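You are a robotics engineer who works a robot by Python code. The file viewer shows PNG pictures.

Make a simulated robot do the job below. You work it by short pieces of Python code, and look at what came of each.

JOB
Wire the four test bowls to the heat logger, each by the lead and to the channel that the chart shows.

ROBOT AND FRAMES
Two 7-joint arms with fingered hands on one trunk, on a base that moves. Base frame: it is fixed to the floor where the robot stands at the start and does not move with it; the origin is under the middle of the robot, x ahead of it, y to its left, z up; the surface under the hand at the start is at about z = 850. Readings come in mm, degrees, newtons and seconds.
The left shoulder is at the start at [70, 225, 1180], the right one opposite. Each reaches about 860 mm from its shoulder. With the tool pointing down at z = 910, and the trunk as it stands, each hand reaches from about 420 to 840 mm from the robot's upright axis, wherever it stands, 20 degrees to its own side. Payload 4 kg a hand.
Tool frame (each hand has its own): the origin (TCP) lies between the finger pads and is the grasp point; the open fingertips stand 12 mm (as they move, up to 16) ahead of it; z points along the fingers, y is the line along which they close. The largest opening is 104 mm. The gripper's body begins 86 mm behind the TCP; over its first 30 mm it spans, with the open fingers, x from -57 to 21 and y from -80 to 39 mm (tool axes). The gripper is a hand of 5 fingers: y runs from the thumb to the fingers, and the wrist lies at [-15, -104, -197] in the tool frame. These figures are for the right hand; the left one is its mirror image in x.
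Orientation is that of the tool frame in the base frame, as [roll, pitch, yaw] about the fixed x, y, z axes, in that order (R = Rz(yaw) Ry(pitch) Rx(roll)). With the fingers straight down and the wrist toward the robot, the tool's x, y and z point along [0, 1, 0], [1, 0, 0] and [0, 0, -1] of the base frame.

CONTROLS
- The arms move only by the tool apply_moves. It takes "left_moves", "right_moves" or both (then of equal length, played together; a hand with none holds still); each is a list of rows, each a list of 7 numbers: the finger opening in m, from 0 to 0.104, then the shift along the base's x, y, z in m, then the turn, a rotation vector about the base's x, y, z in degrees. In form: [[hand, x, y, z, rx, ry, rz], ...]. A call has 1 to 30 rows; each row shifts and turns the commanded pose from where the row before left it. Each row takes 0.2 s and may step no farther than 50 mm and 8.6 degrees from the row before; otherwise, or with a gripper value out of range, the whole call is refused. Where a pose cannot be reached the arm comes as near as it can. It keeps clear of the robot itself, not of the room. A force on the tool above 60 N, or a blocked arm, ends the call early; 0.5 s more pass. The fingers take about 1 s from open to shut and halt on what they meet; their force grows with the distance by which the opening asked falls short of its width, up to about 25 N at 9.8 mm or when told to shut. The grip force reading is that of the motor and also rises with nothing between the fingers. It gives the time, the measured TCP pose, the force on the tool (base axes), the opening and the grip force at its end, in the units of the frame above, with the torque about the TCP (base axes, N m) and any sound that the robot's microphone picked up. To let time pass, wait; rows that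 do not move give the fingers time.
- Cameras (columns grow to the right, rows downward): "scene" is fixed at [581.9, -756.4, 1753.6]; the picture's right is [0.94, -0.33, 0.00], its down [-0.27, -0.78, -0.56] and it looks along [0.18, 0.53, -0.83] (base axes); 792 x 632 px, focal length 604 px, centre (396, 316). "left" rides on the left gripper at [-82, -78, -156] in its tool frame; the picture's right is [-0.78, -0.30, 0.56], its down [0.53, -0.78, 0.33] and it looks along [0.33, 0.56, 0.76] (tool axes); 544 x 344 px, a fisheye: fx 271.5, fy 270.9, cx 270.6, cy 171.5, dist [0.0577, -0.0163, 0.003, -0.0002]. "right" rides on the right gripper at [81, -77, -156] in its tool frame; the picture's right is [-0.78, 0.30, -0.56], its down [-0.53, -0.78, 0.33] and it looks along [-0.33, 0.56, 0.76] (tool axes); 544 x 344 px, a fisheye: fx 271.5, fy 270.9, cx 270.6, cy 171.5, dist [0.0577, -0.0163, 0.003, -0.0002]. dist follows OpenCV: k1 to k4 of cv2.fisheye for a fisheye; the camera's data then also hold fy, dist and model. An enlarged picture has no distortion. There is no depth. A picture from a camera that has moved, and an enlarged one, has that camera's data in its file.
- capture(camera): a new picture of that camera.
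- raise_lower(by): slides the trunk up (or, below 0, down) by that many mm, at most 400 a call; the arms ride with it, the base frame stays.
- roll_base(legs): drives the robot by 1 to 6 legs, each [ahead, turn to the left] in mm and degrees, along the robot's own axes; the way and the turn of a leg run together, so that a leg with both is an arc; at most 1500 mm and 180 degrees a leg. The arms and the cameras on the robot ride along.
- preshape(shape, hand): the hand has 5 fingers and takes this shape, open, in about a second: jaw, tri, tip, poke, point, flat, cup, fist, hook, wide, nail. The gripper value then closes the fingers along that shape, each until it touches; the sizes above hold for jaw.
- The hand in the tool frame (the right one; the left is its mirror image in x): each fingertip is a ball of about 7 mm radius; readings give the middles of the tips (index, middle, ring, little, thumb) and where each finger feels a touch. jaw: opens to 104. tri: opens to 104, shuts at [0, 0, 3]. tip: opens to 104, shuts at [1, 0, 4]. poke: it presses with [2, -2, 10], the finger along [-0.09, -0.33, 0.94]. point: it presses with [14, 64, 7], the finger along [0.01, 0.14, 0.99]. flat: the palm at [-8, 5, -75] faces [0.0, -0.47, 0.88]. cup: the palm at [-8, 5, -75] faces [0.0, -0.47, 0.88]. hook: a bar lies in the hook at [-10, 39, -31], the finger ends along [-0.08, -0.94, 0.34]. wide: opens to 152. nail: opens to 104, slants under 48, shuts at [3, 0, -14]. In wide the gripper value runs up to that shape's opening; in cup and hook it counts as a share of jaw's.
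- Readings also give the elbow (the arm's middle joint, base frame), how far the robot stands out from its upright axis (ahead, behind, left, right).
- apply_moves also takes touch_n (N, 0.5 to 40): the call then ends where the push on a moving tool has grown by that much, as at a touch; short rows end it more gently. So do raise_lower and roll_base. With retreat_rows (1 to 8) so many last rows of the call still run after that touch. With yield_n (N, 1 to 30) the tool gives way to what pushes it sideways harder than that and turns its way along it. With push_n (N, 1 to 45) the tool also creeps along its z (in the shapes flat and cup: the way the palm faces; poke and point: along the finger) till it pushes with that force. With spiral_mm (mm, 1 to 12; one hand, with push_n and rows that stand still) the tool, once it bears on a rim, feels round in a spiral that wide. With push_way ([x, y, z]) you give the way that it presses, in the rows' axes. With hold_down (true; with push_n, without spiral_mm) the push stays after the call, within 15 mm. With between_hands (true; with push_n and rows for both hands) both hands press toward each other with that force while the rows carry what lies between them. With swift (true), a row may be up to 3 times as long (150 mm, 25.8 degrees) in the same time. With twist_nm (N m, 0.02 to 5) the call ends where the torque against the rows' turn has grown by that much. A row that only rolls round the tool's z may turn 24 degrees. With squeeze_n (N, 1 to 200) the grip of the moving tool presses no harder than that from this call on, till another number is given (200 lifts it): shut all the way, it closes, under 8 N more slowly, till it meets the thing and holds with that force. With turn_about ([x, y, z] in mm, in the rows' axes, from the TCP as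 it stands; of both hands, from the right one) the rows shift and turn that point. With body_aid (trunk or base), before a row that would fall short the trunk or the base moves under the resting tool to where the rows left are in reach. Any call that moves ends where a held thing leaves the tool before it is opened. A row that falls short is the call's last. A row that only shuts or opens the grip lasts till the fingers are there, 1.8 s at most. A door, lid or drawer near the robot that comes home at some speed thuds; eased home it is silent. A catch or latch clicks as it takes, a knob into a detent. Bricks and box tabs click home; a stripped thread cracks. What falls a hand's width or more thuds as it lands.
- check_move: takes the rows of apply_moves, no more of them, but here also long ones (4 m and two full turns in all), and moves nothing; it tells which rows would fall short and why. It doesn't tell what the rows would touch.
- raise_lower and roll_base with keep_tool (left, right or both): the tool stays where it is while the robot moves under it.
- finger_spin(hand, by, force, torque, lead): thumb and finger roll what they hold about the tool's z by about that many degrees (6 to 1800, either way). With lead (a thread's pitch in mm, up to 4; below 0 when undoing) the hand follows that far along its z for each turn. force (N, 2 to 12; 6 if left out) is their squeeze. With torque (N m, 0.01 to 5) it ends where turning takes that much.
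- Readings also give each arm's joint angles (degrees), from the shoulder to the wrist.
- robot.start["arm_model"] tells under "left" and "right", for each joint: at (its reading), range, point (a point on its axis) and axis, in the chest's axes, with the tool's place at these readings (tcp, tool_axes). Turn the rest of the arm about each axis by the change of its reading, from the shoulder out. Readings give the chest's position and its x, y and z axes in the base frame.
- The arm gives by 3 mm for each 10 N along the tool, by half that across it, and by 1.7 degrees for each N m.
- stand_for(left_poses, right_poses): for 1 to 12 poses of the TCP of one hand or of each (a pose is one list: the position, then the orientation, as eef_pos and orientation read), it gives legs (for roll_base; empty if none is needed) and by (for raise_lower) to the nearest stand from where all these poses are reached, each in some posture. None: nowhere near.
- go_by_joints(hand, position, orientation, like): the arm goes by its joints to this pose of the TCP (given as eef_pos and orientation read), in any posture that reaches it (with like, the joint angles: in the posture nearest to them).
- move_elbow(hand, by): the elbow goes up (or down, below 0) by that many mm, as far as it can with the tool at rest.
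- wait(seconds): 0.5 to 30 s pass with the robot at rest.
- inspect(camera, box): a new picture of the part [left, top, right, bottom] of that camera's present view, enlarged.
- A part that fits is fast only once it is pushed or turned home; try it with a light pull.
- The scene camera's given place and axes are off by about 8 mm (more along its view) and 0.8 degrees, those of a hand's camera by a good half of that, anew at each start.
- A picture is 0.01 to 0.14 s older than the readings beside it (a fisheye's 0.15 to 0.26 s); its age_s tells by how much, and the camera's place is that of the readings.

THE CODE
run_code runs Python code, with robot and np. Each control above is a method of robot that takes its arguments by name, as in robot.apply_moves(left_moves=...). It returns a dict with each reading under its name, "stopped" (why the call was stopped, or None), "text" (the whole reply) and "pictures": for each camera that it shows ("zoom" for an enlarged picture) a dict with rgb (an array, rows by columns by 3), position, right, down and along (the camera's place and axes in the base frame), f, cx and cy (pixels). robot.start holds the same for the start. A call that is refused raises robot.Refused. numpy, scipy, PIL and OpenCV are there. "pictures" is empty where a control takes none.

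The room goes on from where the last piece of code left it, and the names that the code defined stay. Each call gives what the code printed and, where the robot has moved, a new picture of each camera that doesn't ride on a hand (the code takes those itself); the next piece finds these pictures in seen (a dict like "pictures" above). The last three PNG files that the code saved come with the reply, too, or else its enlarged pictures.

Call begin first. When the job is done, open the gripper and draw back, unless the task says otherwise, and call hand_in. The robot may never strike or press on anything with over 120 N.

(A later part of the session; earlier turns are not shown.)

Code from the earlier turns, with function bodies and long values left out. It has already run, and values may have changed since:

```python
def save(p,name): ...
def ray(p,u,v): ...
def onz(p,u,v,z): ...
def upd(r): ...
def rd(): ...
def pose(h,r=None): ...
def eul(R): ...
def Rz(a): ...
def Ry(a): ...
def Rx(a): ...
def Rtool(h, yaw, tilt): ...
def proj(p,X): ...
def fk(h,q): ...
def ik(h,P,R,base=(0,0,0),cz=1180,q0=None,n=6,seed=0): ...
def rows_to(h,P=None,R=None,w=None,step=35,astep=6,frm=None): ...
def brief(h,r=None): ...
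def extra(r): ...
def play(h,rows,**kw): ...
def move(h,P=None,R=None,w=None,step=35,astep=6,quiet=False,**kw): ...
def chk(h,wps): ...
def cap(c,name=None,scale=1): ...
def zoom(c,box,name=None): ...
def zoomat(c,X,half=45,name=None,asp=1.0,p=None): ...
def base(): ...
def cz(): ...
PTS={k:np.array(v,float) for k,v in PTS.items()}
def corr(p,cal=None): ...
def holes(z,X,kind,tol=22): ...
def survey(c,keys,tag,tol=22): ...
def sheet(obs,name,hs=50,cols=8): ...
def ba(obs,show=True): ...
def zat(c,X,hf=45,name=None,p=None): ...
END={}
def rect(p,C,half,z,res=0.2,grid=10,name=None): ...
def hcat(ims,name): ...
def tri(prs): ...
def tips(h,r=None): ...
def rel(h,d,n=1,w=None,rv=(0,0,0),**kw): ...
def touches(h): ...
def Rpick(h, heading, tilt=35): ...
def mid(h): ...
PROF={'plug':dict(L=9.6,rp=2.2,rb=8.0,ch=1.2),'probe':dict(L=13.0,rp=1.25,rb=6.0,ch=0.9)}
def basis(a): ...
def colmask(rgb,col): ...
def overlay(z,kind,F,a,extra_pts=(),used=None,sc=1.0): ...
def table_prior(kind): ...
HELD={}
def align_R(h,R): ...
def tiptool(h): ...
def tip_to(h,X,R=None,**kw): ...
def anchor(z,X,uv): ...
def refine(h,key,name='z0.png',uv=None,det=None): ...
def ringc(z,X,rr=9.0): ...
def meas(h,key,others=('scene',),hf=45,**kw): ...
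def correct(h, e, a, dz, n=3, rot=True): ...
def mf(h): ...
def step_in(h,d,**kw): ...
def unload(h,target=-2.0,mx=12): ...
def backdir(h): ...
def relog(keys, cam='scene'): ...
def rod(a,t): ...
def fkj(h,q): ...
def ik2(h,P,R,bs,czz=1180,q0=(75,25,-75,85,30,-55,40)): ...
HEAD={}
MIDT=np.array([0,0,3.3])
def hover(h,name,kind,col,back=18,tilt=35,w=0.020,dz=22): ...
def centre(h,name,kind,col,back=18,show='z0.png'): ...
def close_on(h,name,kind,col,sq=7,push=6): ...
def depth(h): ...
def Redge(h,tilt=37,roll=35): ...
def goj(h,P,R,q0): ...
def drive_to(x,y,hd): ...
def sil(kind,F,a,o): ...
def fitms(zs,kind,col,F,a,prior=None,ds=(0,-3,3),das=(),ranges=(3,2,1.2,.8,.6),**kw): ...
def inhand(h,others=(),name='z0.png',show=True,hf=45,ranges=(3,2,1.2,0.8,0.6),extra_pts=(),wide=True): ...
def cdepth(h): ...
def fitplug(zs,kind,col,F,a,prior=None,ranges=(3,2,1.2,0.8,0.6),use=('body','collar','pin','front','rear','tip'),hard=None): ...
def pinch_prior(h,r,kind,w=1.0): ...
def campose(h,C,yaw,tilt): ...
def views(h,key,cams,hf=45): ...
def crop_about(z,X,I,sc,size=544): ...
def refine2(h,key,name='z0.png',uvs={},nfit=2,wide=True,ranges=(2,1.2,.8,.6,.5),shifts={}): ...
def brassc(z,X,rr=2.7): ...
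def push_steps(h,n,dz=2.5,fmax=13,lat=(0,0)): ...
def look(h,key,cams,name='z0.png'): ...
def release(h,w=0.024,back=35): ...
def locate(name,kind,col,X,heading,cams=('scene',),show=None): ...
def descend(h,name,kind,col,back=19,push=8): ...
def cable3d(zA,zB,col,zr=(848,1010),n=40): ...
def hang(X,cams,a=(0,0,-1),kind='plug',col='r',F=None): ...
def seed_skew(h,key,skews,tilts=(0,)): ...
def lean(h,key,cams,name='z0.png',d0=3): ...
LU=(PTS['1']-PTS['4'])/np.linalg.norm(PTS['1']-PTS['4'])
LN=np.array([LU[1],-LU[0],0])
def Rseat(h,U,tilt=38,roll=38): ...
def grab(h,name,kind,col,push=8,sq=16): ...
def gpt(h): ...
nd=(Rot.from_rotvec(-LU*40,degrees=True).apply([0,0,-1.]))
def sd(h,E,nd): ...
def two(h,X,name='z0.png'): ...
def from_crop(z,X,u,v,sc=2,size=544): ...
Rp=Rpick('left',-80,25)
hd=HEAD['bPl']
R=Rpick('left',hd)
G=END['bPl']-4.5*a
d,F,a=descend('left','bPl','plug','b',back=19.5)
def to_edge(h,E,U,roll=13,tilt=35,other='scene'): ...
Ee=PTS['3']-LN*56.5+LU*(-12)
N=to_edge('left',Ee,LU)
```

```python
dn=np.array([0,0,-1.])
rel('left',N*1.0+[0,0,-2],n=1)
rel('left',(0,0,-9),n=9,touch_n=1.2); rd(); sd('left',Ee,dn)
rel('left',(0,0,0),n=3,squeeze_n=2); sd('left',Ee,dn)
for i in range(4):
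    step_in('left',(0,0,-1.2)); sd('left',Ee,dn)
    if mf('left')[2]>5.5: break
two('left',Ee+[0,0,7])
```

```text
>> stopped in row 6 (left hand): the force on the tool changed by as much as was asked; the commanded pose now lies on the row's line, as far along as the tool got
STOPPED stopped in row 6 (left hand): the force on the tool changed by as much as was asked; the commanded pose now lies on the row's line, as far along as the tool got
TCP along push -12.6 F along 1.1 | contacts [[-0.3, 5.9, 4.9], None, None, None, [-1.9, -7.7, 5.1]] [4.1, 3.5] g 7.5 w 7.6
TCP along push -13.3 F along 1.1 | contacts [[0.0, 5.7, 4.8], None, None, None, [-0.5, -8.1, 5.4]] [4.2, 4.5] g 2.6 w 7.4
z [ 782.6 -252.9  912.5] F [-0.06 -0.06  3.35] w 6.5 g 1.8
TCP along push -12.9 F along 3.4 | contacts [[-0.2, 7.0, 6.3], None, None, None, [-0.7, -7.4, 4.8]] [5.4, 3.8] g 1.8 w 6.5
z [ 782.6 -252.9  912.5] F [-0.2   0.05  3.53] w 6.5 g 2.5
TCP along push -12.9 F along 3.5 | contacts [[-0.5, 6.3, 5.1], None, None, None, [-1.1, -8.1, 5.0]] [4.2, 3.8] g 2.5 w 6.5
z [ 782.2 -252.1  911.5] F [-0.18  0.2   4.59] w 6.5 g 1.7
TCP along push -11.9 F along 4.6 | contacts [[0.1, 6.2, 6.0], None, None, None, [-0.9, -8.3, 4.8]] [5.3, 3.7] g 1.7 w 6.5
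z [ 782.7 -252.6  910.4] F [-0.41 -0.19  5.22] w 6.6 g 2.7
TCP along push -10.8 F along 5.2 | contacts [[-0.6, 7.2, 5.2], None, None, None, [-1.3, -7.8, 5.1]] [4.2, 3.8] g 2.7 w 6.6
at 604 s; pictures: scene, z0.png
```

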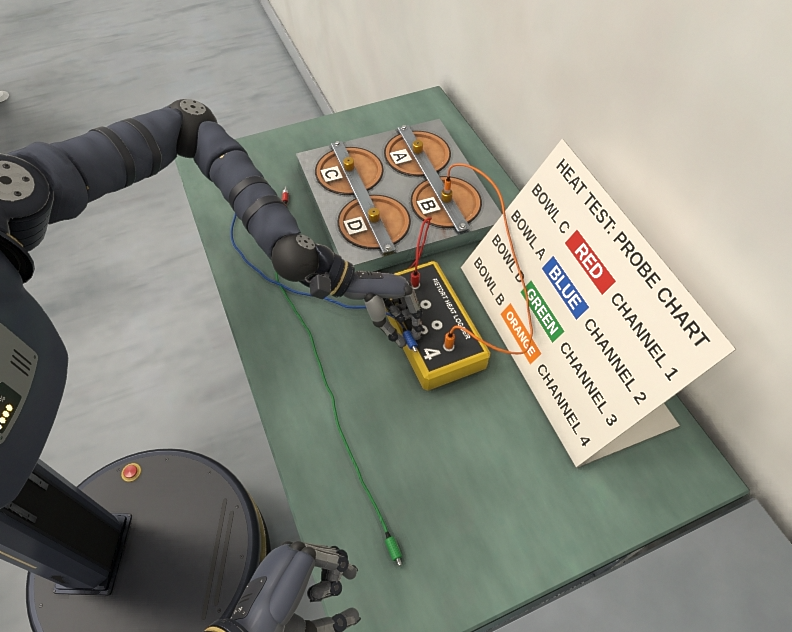

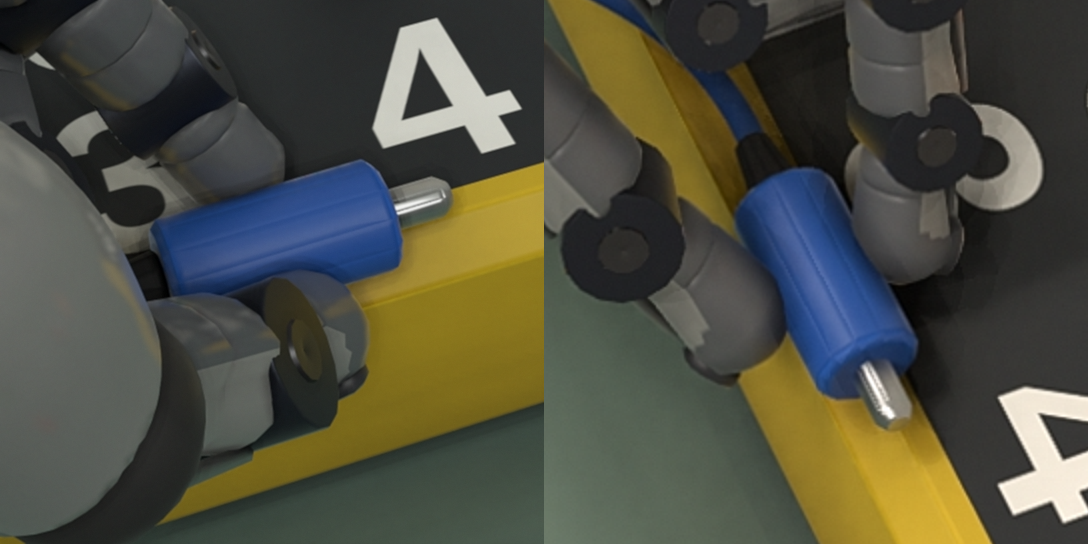

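```python
rel('left',(0,0,0),n=3,w=0.015); rd(); sd('left',Ee,dn)
two('left',Ee+[0,0,7])
```

```text
TCP along push -11.3 F along 0.7 | contacts [[-2.0, 7.8, 4.3], None, None, None, [1.1, -7.2, 3.1]] [2.8, 3.2] g 1.3 w 14.9
at 607 s; pictures: scene, z0.png
```

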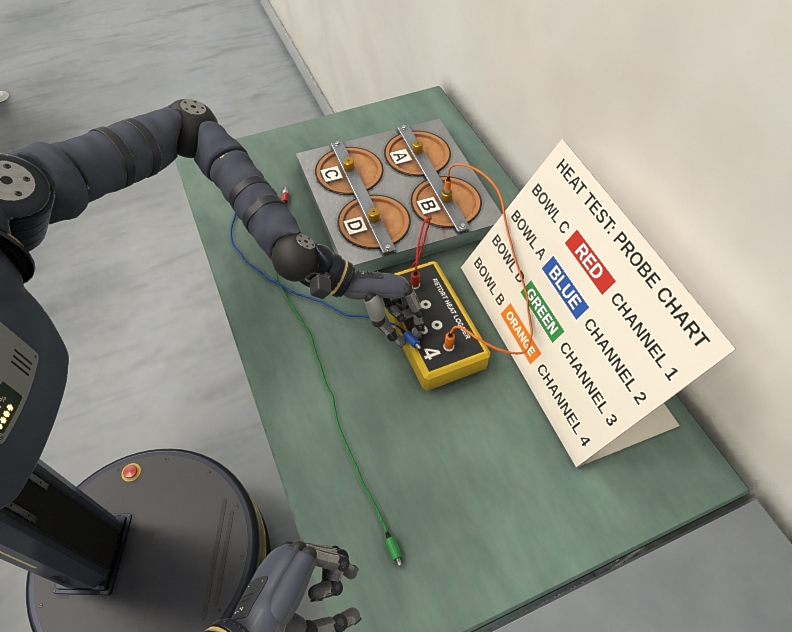

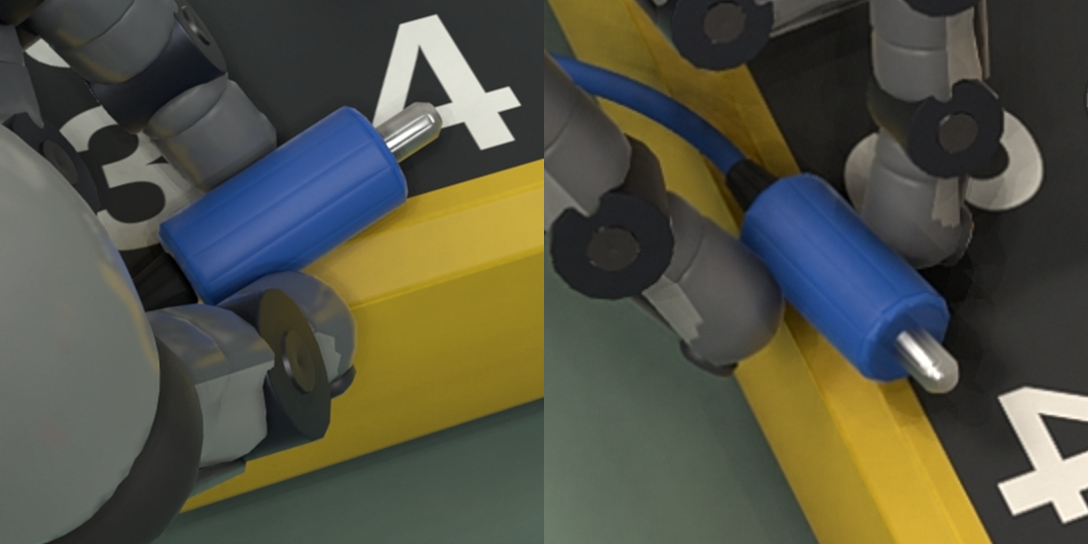

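```python
step_in('left',(0,0,-1.3)); sd('left',Ee,dn)
if mf('left')[2]<1.8: step_in('left',(0,0,-1.0)); sd('left',Ee,dn)
two('left',Ee+[0,0,7],'z1.png')
rel('left',(0,0,0),n=4,w=0.0,squeeze_n=10); sd('left',Ee,dn)
two('left',Ee+[0,0,7])
```

```text
z [ 783.8 -251.7  908. ] F [ 0.71 -0.26  3.03] w 13.3 g 0.6
TCP along push -8.4 F along 3.0 | contacts [[4.1, 14.6, 10.1], None, None, None, [1.2, -6.7, 1.5]] [10.8, 1.9] g 0.6 w 13.3
TCP along push -8.5 F along 3.4 | contacts [[1.2, 9.9, 6.0], None, None, None, [-0.1, -5.9, 0.8]] [5.8, 0.6] g 10.5 w 13.2
at 610 s; pictures: scene, z1.png, z0.png
```

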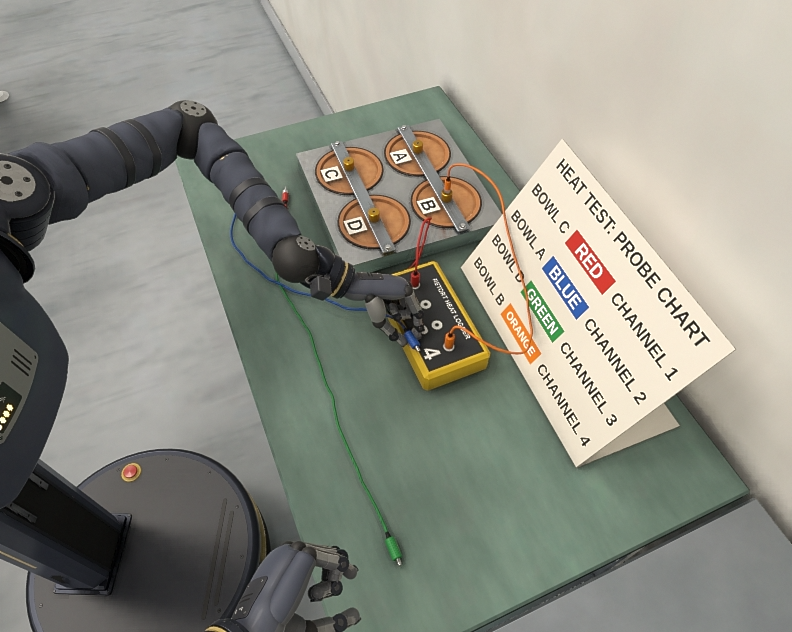

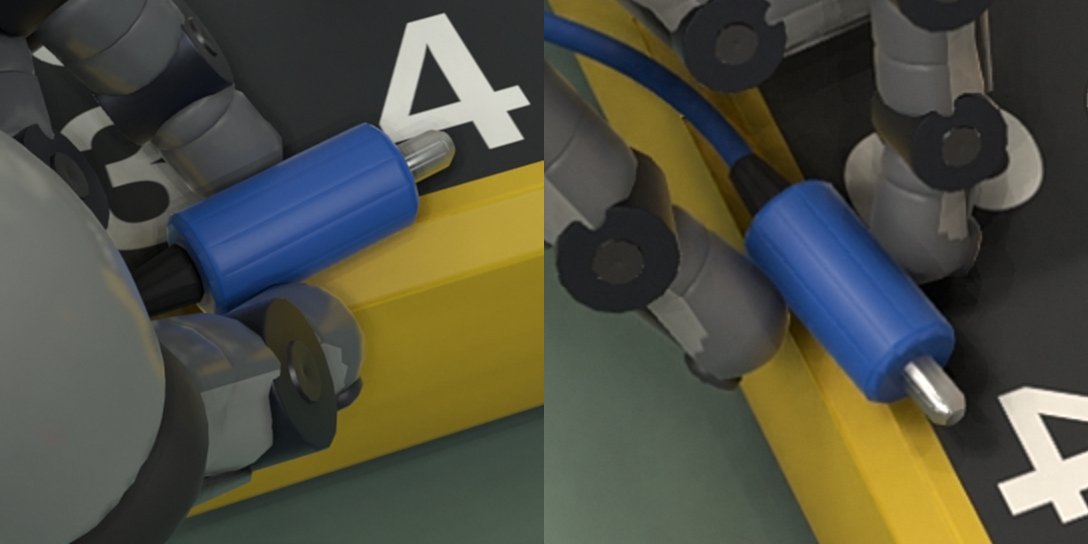

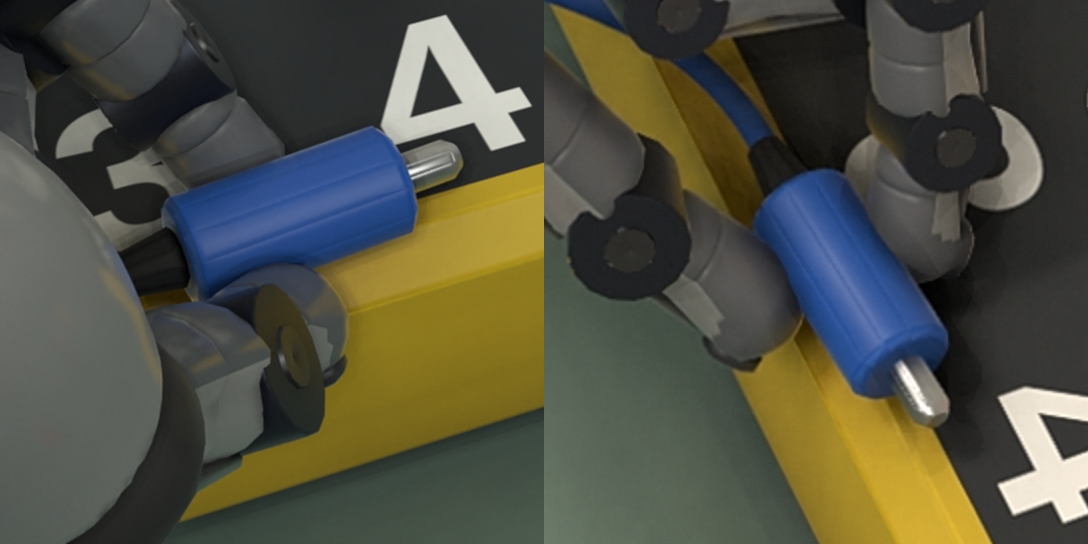

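```python
rel('left',(0,0,20),n=4); cdepth('left')
rel('left',(0,0,0),n=3,squeeze_n=14); cdepth('left')
HELD['left'].update(F=np.array([-15.5,0.5,13.]),a=np.array([-0.77,0.03,0.64]))
P,R=campose('right',(700,-560,1015),115,50)
move('right',P+[-100,-100,70],Rtool('right',100,50),step=45,astep=8,quiet=True); move('right',P+[-30,-30,0],R,step=40,astep=8,quiet=True); rd()
inhand('left',['scene']); cdepth('left')
```

```text
contacts [[-0.9, 7.6, 3.8], None, None, None, [0.0, -6.7, 1.6]] [2.9, 1.4] g 4.5 w 12.6
contacts [[-1.1, 7.9, 3.8], None, None, None, [0.5, -7.0, 2.3]] [2.8, 2.2] g 6.2 w 12.1
in hand F [-21.4    2.25  11.72] a [-0.82  0.11  0.56] tilt 34.6 | world tip [ 789.18 -285.8   929.63] a [ 0.18 -0.98  0.03] [34, 43]
depth of axis beyond TCP -2.51 grip from front 22.5
contacts [[-0.8, 7.8, 4.6], None, None, None, [-0.3, -7.3, 3.1]] [3.3, 2.4] g 6.7 w 11.7
at 616 s; pictures: scene, z0.png
```

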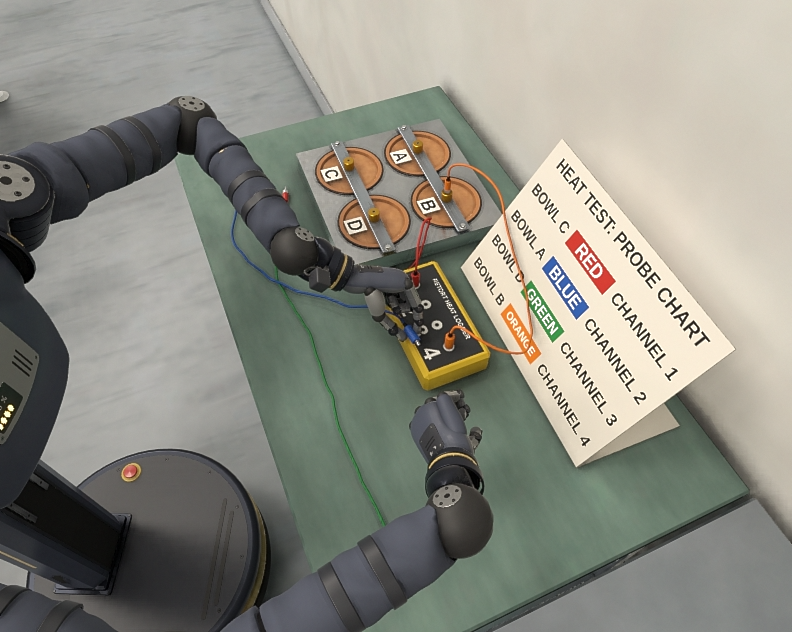

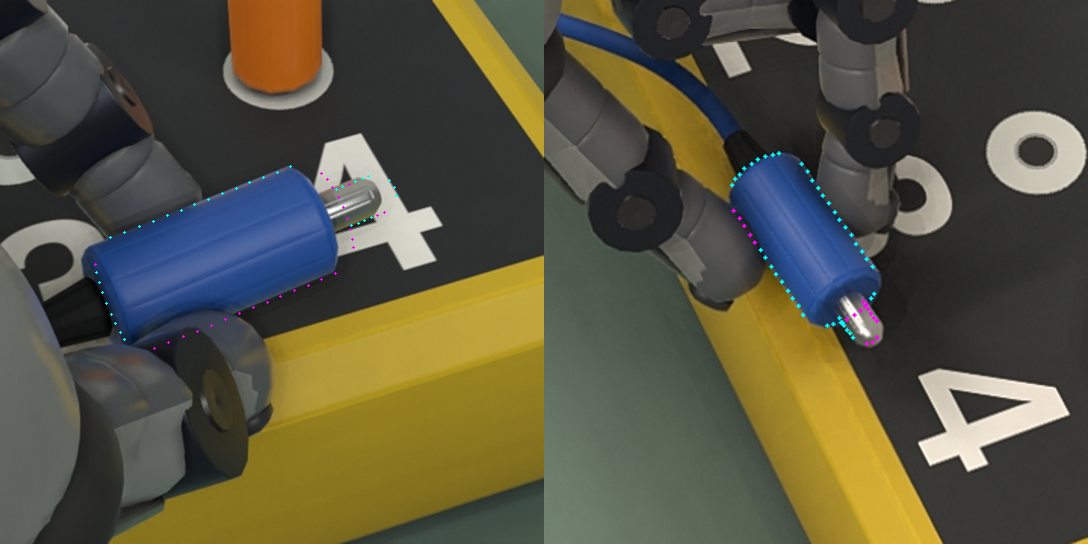

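```python
rel('left',(0,0,0),n=2,squeeze_n=20); cdepth('left')
HELD['left'].update(F=np.array([-17,1,13.]),a=np.array([-0.82,0.08,0.566]))
wp=[((770,-250,1010),Rtool('left',-5,-15)),((800,-230,1040),Rtool('left',-35,30)),((825,-200,1010),Rtool('left',-60,56))]
for P_,R_ in wp:
    move('left',P_,R_,step=25,astep=6,quiet=True); cdepth('left')
move('right',P,R,step=30,quiet=True)
rd(); inhand('left',name='z1.png')
```

```text
contacts [[-1.1, 8.1, 4.3], None, None, None, [0.1, -6.1, 2.1]] [2.9, 1.8] g 9.2 w 12.2
contacts [[-2.6, 8.5, 3.5], None, None, None, [-0.1, -6.9, 1.5]] [1.4, 1.2] g 9.0 w 10.8
contacts [[-1.8, 7.3, 3.6], None, None, None, [-1.5, -5.9, 2.4]] [1.9, 1.1] g 9.2 w 10.8
contacts [[-2.4, 8.9, 3.9], None, None, None, [-0.8, -5.4, 2.2]] [1.8, 1.4] g 8.7 w 11.1
in hand F [-18.91   2.07  12.15] a [-0.88 -0.01  0.47] tilt 28.2 | world tip [ 824.21 -203.99  978.68] a [-0.09 -0.04 -0.99] [34]
depth of axis beyond TCP 1.79 grip from front 20.8
at 625 s; pictures: scene, z1.png
```

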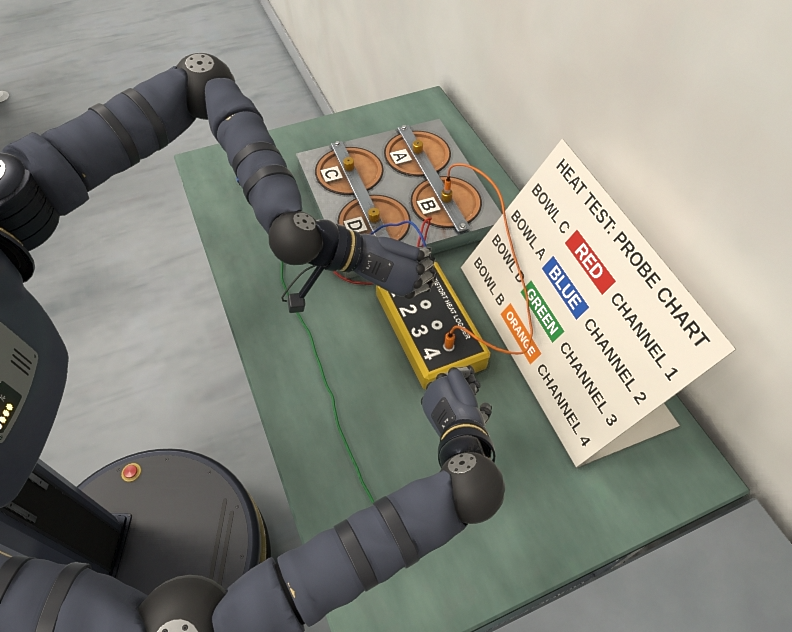

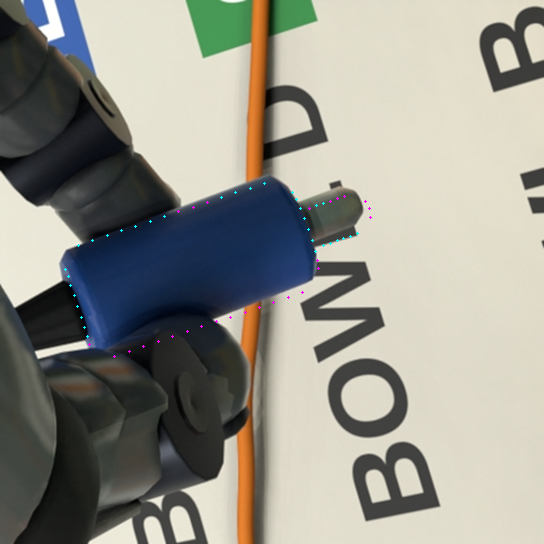

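```python
HELD['left'].update(F=np.array([-17.5,1.5,13.]),a=np.array([-0.84,0.05,0.54]))
tip_to('left',PTS['2']+[0,0,45],step=15,quiet=True)
tip_to('left',PTS['2']+[0,0,10],step=6,quiet=True,touch_n=2); rd(); cdepth('left')
views('left','2',['left','right']); seed_skew('left','2',(-6,0,6,12),(-6,0,6)); e,a=refine2('left','2')
```

```text
contacts [[-2.5, 8.6, 4.6], None, None, None, [-0.9, -5.1, 2.0]] [2.5, 1.2] g 9.7 w 11.1
seed 64 [-20.7    3.24  12.12] [-0.85  0.06  0.52]
anchor left [355.9 230.5] 82.8 [-0.09 -0.1  -0.29]
anchor right [229.3 263. ] 78.6 [ 2.52 -1.53 -1.96]
tip-hole [-0.69 -2.48  9.13] a [-0.02 -0.01 -1.  ] [34, 30]
depth of axis beyond TCP -0.29 grip from front 22.4
at 628 s; pictures: scene, z0.png
```

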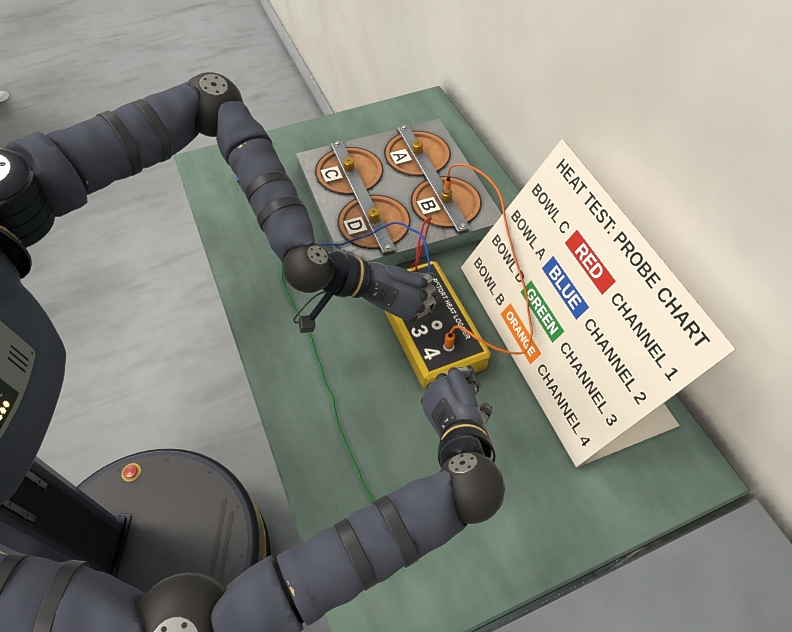

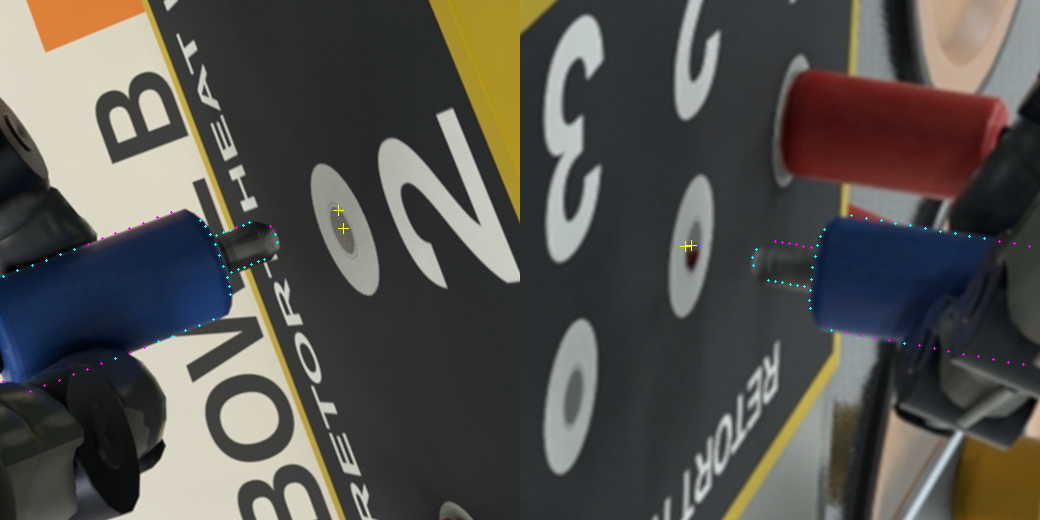

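```python
print(e,a)
correct('left',e,a,-(e[2]-3),rot=False); rd(); views('left','2',['left','right']); e,a=refine2('left','2')
print(e,a)
```

```text
[-0.69 -2.48  9.13] [-0.02 -0.02 -1.  ]
anchor left [320.1 244.6] 63.3 [-0.01 -0.55 -0.2 ]
anchor right [254.9 269.5] 57.5 [ 2.54 -1.61 -2.21]
tip-hole [-0.11  0.35  3.19] a [ 0.01 -0.01 -1.  ] [37, 28]
depth of axis beyond TCP -0.02 grip from front 20.4
[-0.11  0.35  3.19] [ 0.01 -0.01 -1.  ]
at 629 s; pictures: scene, z0.png
```

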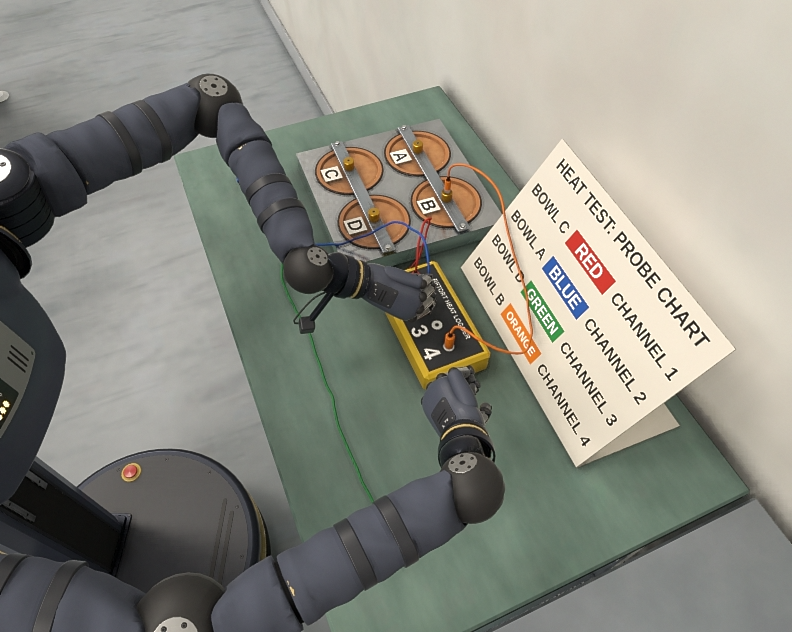

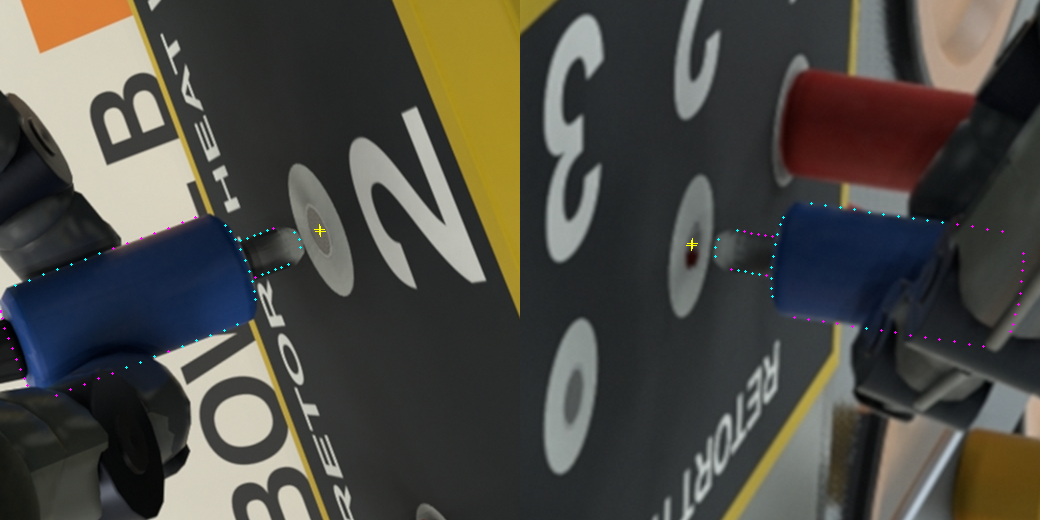

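```python
import inspect as _i
rel('left',(-e[0],-e[1],-0.5))
p0=pose('left')[0].copy()
r=rel('left',(0,0,-7),n=7,touch_n=3)
print(pose('left')[0]-p0)
print(cdepth('left'))
look('left','2',['left','right'])
```

```text
[ 1.2 -1.1 -5. ]
contacts [[-1.2, 9.0, 2.9], None, None, None, [-1.5, -4.9, 1.0]] [1.8, 0.0] g 14.2 w 11.2
None
at 632 s; pictures: scene, z0.png
```

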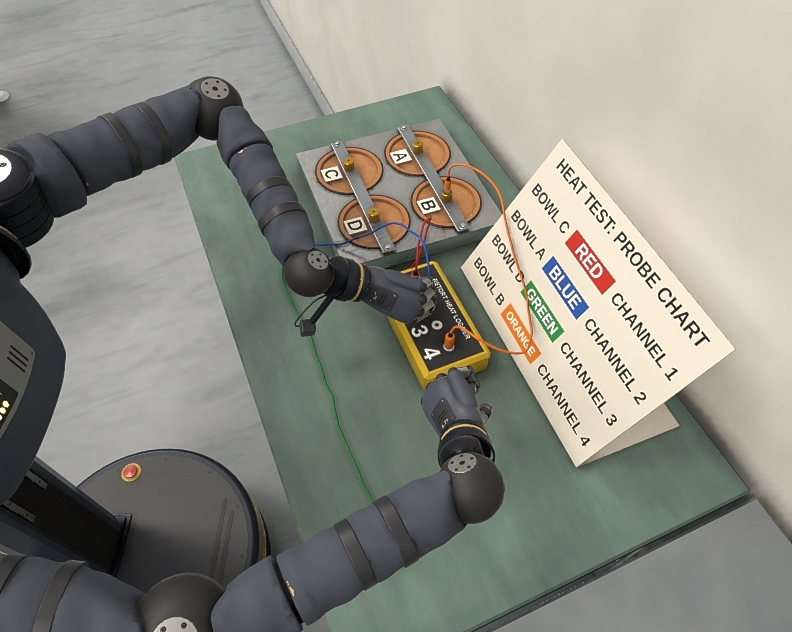

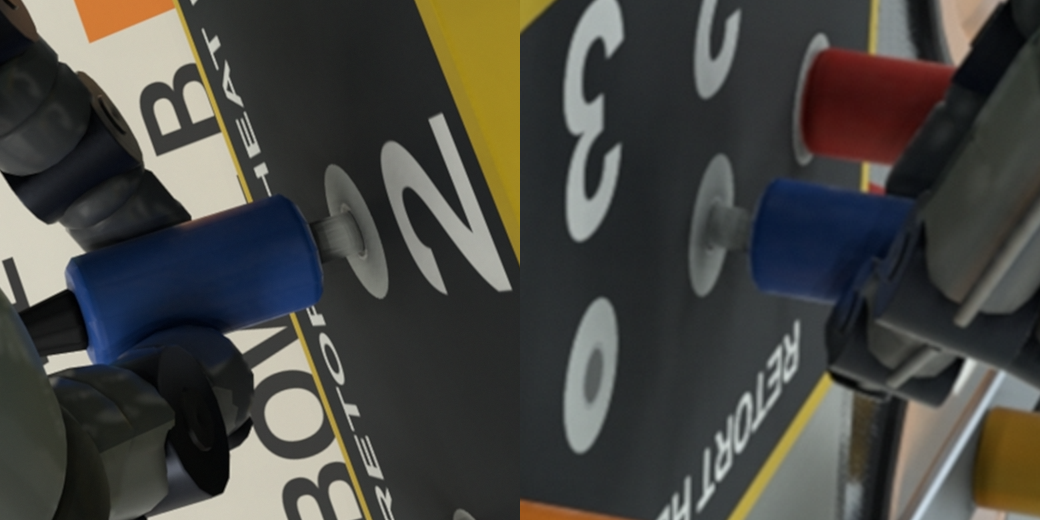

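```python
print(mf('left'))
push_steps('left',5,dz=2.2,fmax=12)
cdepth('left')
F,a=lean('left','2',['left','right'],d0=5)
```

```text
[-0.1 -0.8  2.7]
z [ 833.8 -191.9  928.8] F [ 0.61 -0.37  4.55] w 9.9 g 20.3
z [ 833.3 -192.   926.6] F [ 0.82 -0.87  6.05] w 9.9 g 19.6
z [ 834.8 -194.   926.2] F [ 0.95 -0.84  8.08] w 9.9 g 20.2
z [ 835.1 -193.3  925.1] F [ 1.09 -0.46  9.97] w 10.0 g 19.8
  >> heard: snap
z [ 834.  -192.8  921.8] F [ 1.51 -0.05 10.09] w 9.9 g 20.0
contacts [[-1.8, 8.3, 3.6], None, None, None, [-1.3, -5.4, 0.7]] [2.1, -0.1] g 20.0 w 9.9
gap 1.65 a [-0.08  0.05 -0.99] 43
at 638 s; pictures: scene, z0.png
```

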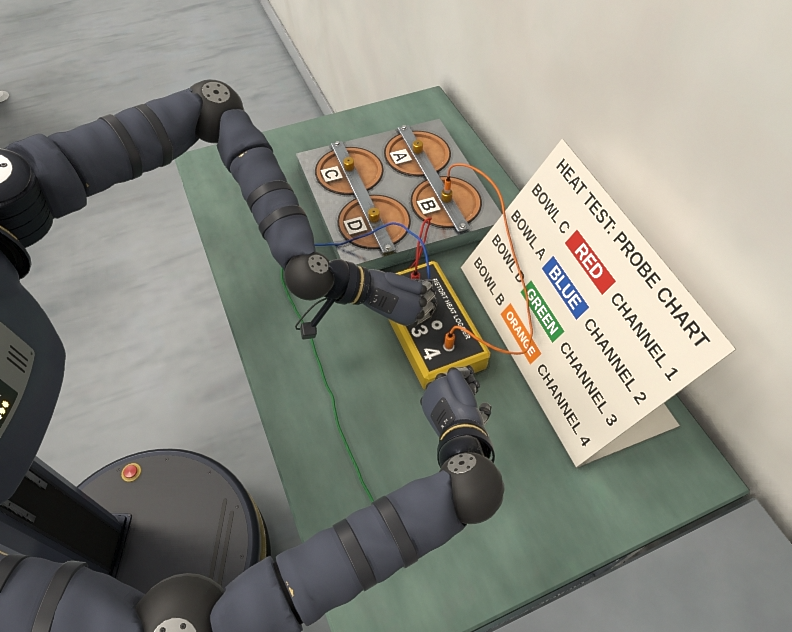

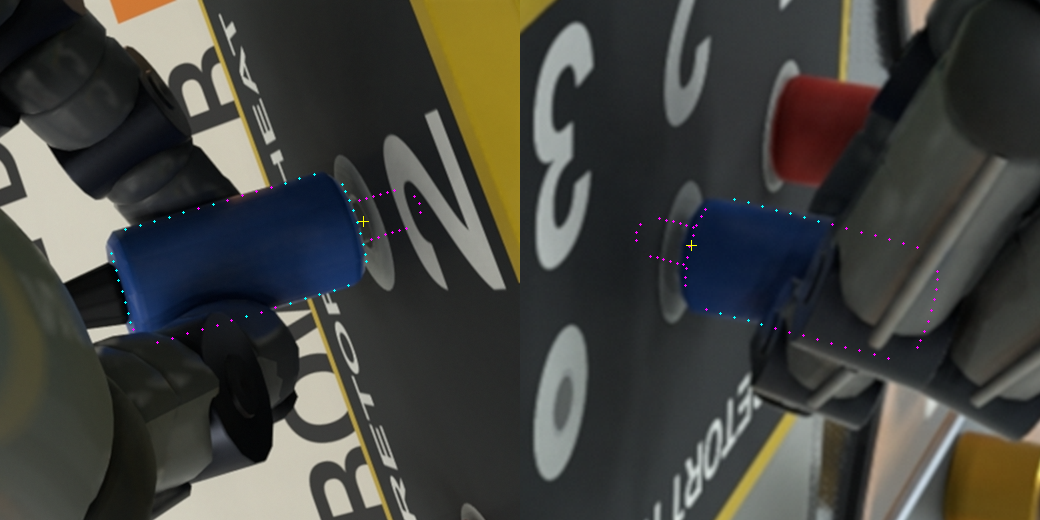

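```python
step_in('left',(-1.0,0.5,-1.5))
cdepth('left')
step_in('left',(-0.6,0.3,-1.5))
cdepth('left')
F,a=lean('left','2',['left','right'],d0=6)
```

```text
z [ 835.4 -191.9  922.1] F [ 2.19  1.18 10.59] w 10.4 g 20.0
contacts [[-1.4, 9.3, 3.0], None, None, None, [-0.2, -5.0, 0.3]] [1.8, 0.1] g 20.0 w 10.4
z [ 835.1 -191.6  921.9] F [ 3.27  0.43 12.02] w 10.4 g 20.3
contacts [[-1.3, 9.6, 2.7], None, None, None, [-0.8, -5.3, 0.5]] [1.6, -0.0] g 20.3 w 10.4
gap -0.47 a [-0.04  0.01 -1.  ] 38
at 640 s; pictures: scene, z0.png
```

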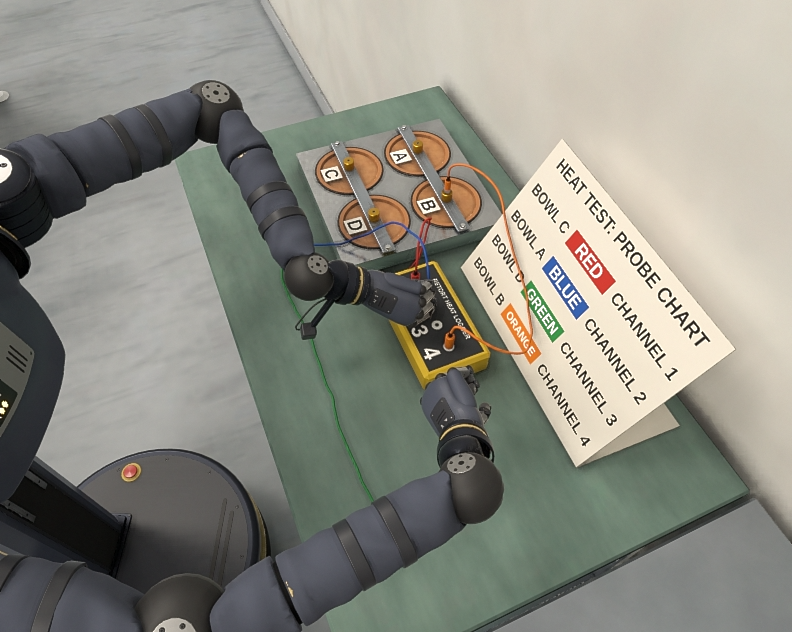

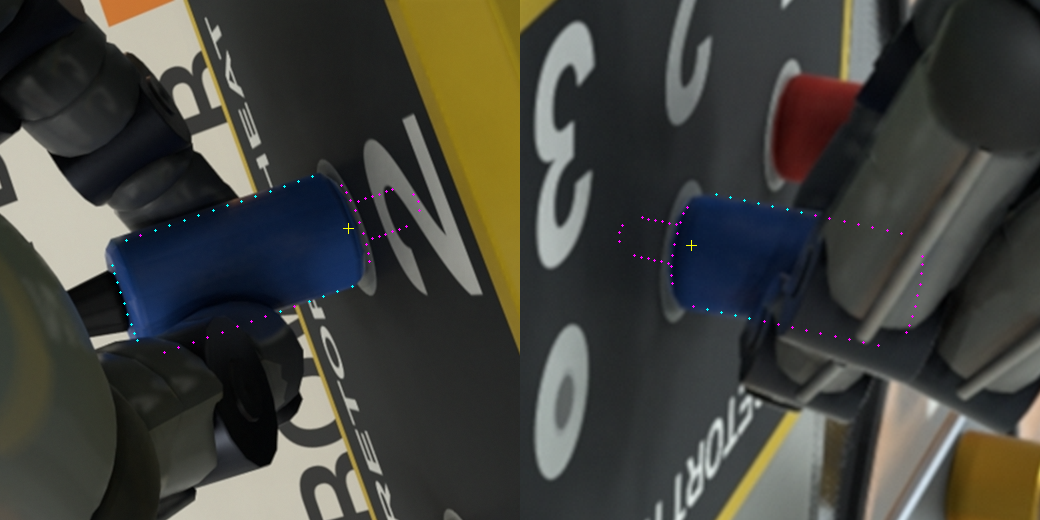

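```python
release('left',w=0.026)
look('left','2',['left','right'])
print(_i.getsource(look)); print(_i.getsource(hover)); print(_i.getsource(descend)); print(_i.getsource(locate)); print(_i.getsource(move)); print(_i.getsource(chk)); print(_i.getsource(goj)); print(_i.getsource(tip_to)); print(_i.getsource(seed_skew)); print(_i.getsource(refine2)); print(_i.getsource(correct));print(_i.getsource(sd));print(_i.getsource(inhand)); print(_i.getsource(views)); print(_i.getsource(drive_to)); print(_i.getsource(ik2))
print(END,HEAD)
```

```text
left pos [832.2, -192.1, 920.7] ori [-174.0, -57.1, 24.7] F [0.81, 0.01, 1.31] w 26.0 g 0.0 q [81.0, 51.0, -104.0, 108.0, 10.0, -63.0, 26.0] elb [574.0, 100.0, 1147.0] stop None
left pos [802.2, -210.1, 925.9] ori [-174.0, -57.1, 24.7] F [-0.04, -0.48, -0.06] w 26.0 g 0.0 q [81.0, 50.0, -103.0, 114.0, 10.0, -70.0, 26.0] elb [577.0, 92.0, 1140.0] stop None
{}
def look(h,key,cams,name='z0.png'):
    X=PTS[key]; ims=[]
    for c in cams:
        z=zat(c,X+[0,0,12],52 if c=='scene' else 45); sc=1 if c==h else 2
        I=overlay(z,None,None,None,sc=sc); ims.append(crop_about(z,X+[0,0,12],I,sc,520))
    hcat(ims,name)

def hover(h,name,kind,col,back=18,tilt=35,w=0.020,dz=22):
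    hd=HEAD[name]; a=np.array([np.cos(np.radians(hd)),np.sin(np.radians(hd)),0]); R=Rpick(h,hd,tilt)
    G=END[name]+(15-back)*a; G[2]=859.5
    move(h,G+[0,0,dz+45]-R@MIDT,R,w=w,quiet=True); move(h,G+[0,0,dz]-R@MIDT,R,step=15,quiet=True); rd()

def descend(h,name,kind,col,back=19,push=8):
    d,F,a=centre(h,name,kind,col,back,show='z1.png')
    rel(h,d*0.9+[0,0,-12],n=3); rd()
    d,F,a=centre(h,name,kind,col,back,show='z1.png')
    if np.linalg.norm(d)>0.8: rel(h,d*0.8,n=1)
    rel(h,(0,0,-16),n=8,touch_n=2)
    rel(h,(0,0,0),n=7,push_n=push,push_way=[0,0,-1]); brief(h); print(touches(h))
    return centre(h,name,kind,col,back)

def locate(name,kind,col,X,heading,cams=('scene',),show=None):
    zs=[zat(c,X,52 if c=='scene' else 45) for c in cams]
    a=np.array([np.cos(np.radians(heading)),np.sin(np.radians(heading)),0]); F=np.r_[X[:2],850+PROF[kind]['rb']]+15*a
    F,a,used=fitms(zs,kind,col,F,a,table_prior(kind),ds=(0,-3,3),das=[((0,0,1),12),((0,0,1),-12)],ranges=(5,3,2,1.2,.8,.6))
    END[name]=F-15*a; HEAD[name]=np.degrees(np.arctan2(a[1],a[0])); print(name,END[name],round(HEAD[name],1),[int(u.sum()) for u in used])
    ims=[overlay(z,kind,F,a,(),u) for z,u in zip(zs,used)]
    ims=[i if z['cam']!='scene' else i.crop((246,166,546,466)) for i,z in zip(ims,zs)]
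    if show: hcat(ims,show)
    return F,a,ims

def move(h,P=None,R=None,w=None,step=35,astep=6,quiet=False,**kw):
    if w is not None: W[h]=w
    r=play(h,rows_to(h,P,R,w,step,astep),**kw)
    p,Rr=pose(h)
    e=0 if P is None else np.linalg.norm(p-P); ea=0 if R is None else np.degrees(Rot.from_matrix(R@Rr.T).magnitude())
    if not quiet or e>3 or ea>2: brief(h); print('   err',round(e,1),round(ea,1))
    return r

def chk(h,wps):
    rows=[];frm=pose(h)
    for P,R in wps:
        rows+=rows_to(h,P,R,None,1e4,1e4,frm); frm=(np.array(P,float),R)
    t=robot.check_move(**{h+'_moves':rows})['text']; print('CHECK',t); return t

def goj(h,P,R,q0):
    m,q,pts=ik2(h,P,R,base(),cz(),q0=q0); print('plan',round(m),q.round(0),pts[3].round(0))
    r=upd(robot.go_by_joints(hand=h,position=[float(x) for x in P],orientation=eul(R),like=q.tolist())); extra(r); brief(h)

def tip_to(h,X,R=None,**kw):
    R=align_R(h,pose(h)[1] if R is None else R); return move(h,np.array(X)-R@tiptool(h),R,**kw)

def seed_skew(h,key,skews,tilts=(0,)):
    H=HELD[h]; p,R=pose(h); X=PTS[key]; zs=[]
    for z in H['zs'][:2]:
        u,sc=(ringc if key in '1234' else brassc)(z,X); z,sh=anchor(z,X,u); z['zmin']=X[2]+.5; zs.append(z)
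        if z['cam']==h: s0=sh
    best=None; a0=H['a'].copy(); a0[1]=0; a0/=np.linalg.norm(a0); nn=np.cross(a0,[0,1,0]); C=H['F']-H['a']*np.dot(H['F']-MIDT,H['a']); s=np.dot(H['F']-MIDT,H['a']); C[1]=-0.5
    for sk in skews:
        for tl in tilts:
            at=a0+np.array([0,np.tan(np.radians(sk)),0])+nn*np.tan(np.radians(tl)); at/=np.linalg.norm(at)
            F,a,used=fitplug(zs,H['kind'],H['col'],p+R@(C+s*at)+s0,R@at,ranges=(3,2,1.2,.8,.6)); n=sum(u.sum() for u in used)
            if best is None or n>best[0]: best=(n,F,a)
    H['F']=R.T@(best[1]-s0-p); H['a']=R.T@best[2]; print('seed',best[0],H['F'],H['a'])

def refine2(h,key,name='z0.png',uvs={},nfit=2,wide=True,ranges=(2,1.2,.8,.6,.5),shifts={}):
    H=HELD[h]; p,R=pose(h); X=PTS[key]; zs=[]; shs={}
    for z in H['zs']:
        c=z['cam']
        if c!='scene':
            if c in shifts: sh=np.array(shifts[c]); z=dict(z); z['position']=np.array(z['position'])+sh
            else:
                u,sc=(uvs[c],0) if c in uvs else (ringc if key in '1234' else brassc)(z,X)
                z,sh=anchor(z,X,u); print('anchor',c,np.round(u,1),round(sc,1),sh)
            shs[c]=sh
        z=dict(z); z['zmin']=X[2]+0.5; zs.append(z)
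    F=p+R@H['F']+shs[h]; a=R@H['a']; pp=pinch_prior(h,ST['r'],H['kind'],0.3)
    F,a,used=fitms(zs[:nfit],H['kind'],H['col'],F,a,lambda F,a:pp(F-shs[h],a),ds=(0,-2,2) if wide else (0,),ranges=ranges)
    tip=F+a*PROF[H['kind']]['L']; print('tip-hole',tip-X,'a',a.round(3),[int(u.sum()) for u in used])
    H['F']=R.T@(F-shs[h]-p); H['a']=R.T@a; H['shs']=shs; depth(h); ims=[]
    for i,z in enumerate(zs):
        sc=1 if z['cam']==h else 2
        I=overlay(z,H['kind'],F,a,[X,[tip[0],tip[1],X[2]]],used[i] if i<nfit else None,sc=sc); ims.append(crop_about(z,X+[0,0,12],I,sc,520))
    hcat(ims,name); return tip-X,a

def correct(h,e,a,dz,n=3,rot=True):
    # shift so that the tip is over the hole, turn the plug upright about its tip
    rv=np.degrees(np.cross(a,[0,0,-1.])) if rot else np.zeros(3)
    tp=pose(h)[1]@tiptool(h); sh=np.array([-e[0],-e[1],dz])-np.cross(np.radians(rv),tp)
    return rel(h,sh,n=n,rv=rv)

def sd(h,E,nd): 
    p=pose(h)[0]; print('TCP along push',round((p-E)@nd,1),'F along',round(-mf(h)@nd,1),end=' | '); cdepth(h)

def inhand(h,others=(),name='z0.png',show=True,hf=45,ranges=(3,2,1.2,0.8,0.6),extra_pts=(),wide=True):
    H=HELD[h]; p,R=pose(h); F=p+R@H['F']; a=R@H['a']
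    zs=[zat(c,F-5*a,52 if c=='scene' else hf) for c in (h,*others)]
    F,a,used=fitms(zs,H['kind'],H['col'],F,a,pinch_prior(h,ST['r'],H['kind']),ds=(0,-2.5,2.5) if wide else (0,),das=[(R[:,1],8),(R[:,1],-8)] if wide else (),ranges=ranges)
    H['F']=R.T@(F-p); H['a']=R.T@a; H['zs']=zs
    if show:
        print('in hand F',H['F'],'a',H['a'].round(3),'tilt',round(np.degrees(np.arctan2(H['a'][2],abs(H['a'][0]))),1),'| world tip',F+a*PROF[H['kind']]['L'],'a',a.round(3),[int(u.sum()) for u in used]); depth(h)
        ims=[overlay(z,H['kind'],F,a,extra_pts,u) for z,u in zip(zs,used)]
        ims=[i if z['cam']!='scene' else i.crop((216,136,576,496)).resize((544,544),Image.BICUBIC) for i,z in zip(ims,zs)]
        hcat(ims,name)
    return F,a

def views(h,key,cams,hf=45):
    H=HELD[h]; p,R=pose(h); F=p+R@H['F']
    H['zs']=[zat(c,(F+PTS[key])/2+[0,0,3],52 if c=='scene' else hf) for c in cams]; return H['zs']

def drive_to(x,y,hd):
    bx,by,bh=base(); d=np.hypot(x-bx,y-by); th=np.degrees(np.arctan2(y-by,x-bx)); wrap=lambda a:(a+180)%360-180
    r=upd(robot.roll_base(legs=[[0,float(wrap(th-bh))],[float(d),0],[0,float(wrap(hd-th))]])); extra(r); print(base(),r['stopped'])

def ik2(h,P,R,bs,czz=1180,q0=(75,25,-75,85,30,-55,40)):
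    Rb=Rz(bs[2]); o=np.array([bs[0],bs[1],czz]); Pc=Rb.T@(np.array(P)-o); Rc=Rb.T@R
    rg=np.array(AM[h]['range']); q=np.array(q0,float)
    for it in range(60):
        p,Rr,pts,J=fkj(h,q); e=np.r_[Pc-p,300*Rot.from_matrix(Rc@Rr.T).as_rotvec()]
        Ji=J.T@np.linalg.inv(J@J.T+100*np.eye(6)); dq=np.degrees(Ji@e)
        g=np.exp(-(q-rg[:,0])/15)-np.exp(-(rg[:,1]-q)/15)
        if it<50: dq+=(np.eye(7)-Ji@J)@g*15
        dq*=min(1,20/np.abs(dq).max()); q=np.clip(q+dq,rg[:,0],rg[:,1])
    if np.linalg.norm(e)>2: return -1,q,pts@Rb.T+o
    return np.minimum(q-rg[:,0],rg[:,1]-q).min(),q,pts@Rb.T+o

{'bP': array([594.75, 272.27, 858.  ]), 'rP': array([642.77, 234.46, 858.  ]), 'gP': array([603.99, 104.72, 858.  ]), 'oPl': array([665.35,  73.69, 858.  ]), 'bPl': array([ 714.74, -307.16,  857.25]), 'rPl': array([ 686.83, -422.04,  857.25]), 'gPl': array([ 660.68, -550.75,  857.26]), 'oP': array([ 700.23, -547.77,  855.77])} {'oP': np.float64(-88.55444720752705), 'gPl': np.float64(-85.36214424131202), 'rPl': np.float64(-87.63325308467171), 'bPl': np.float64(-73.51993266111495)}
at 644 s; pictures: scene, z0.png
```

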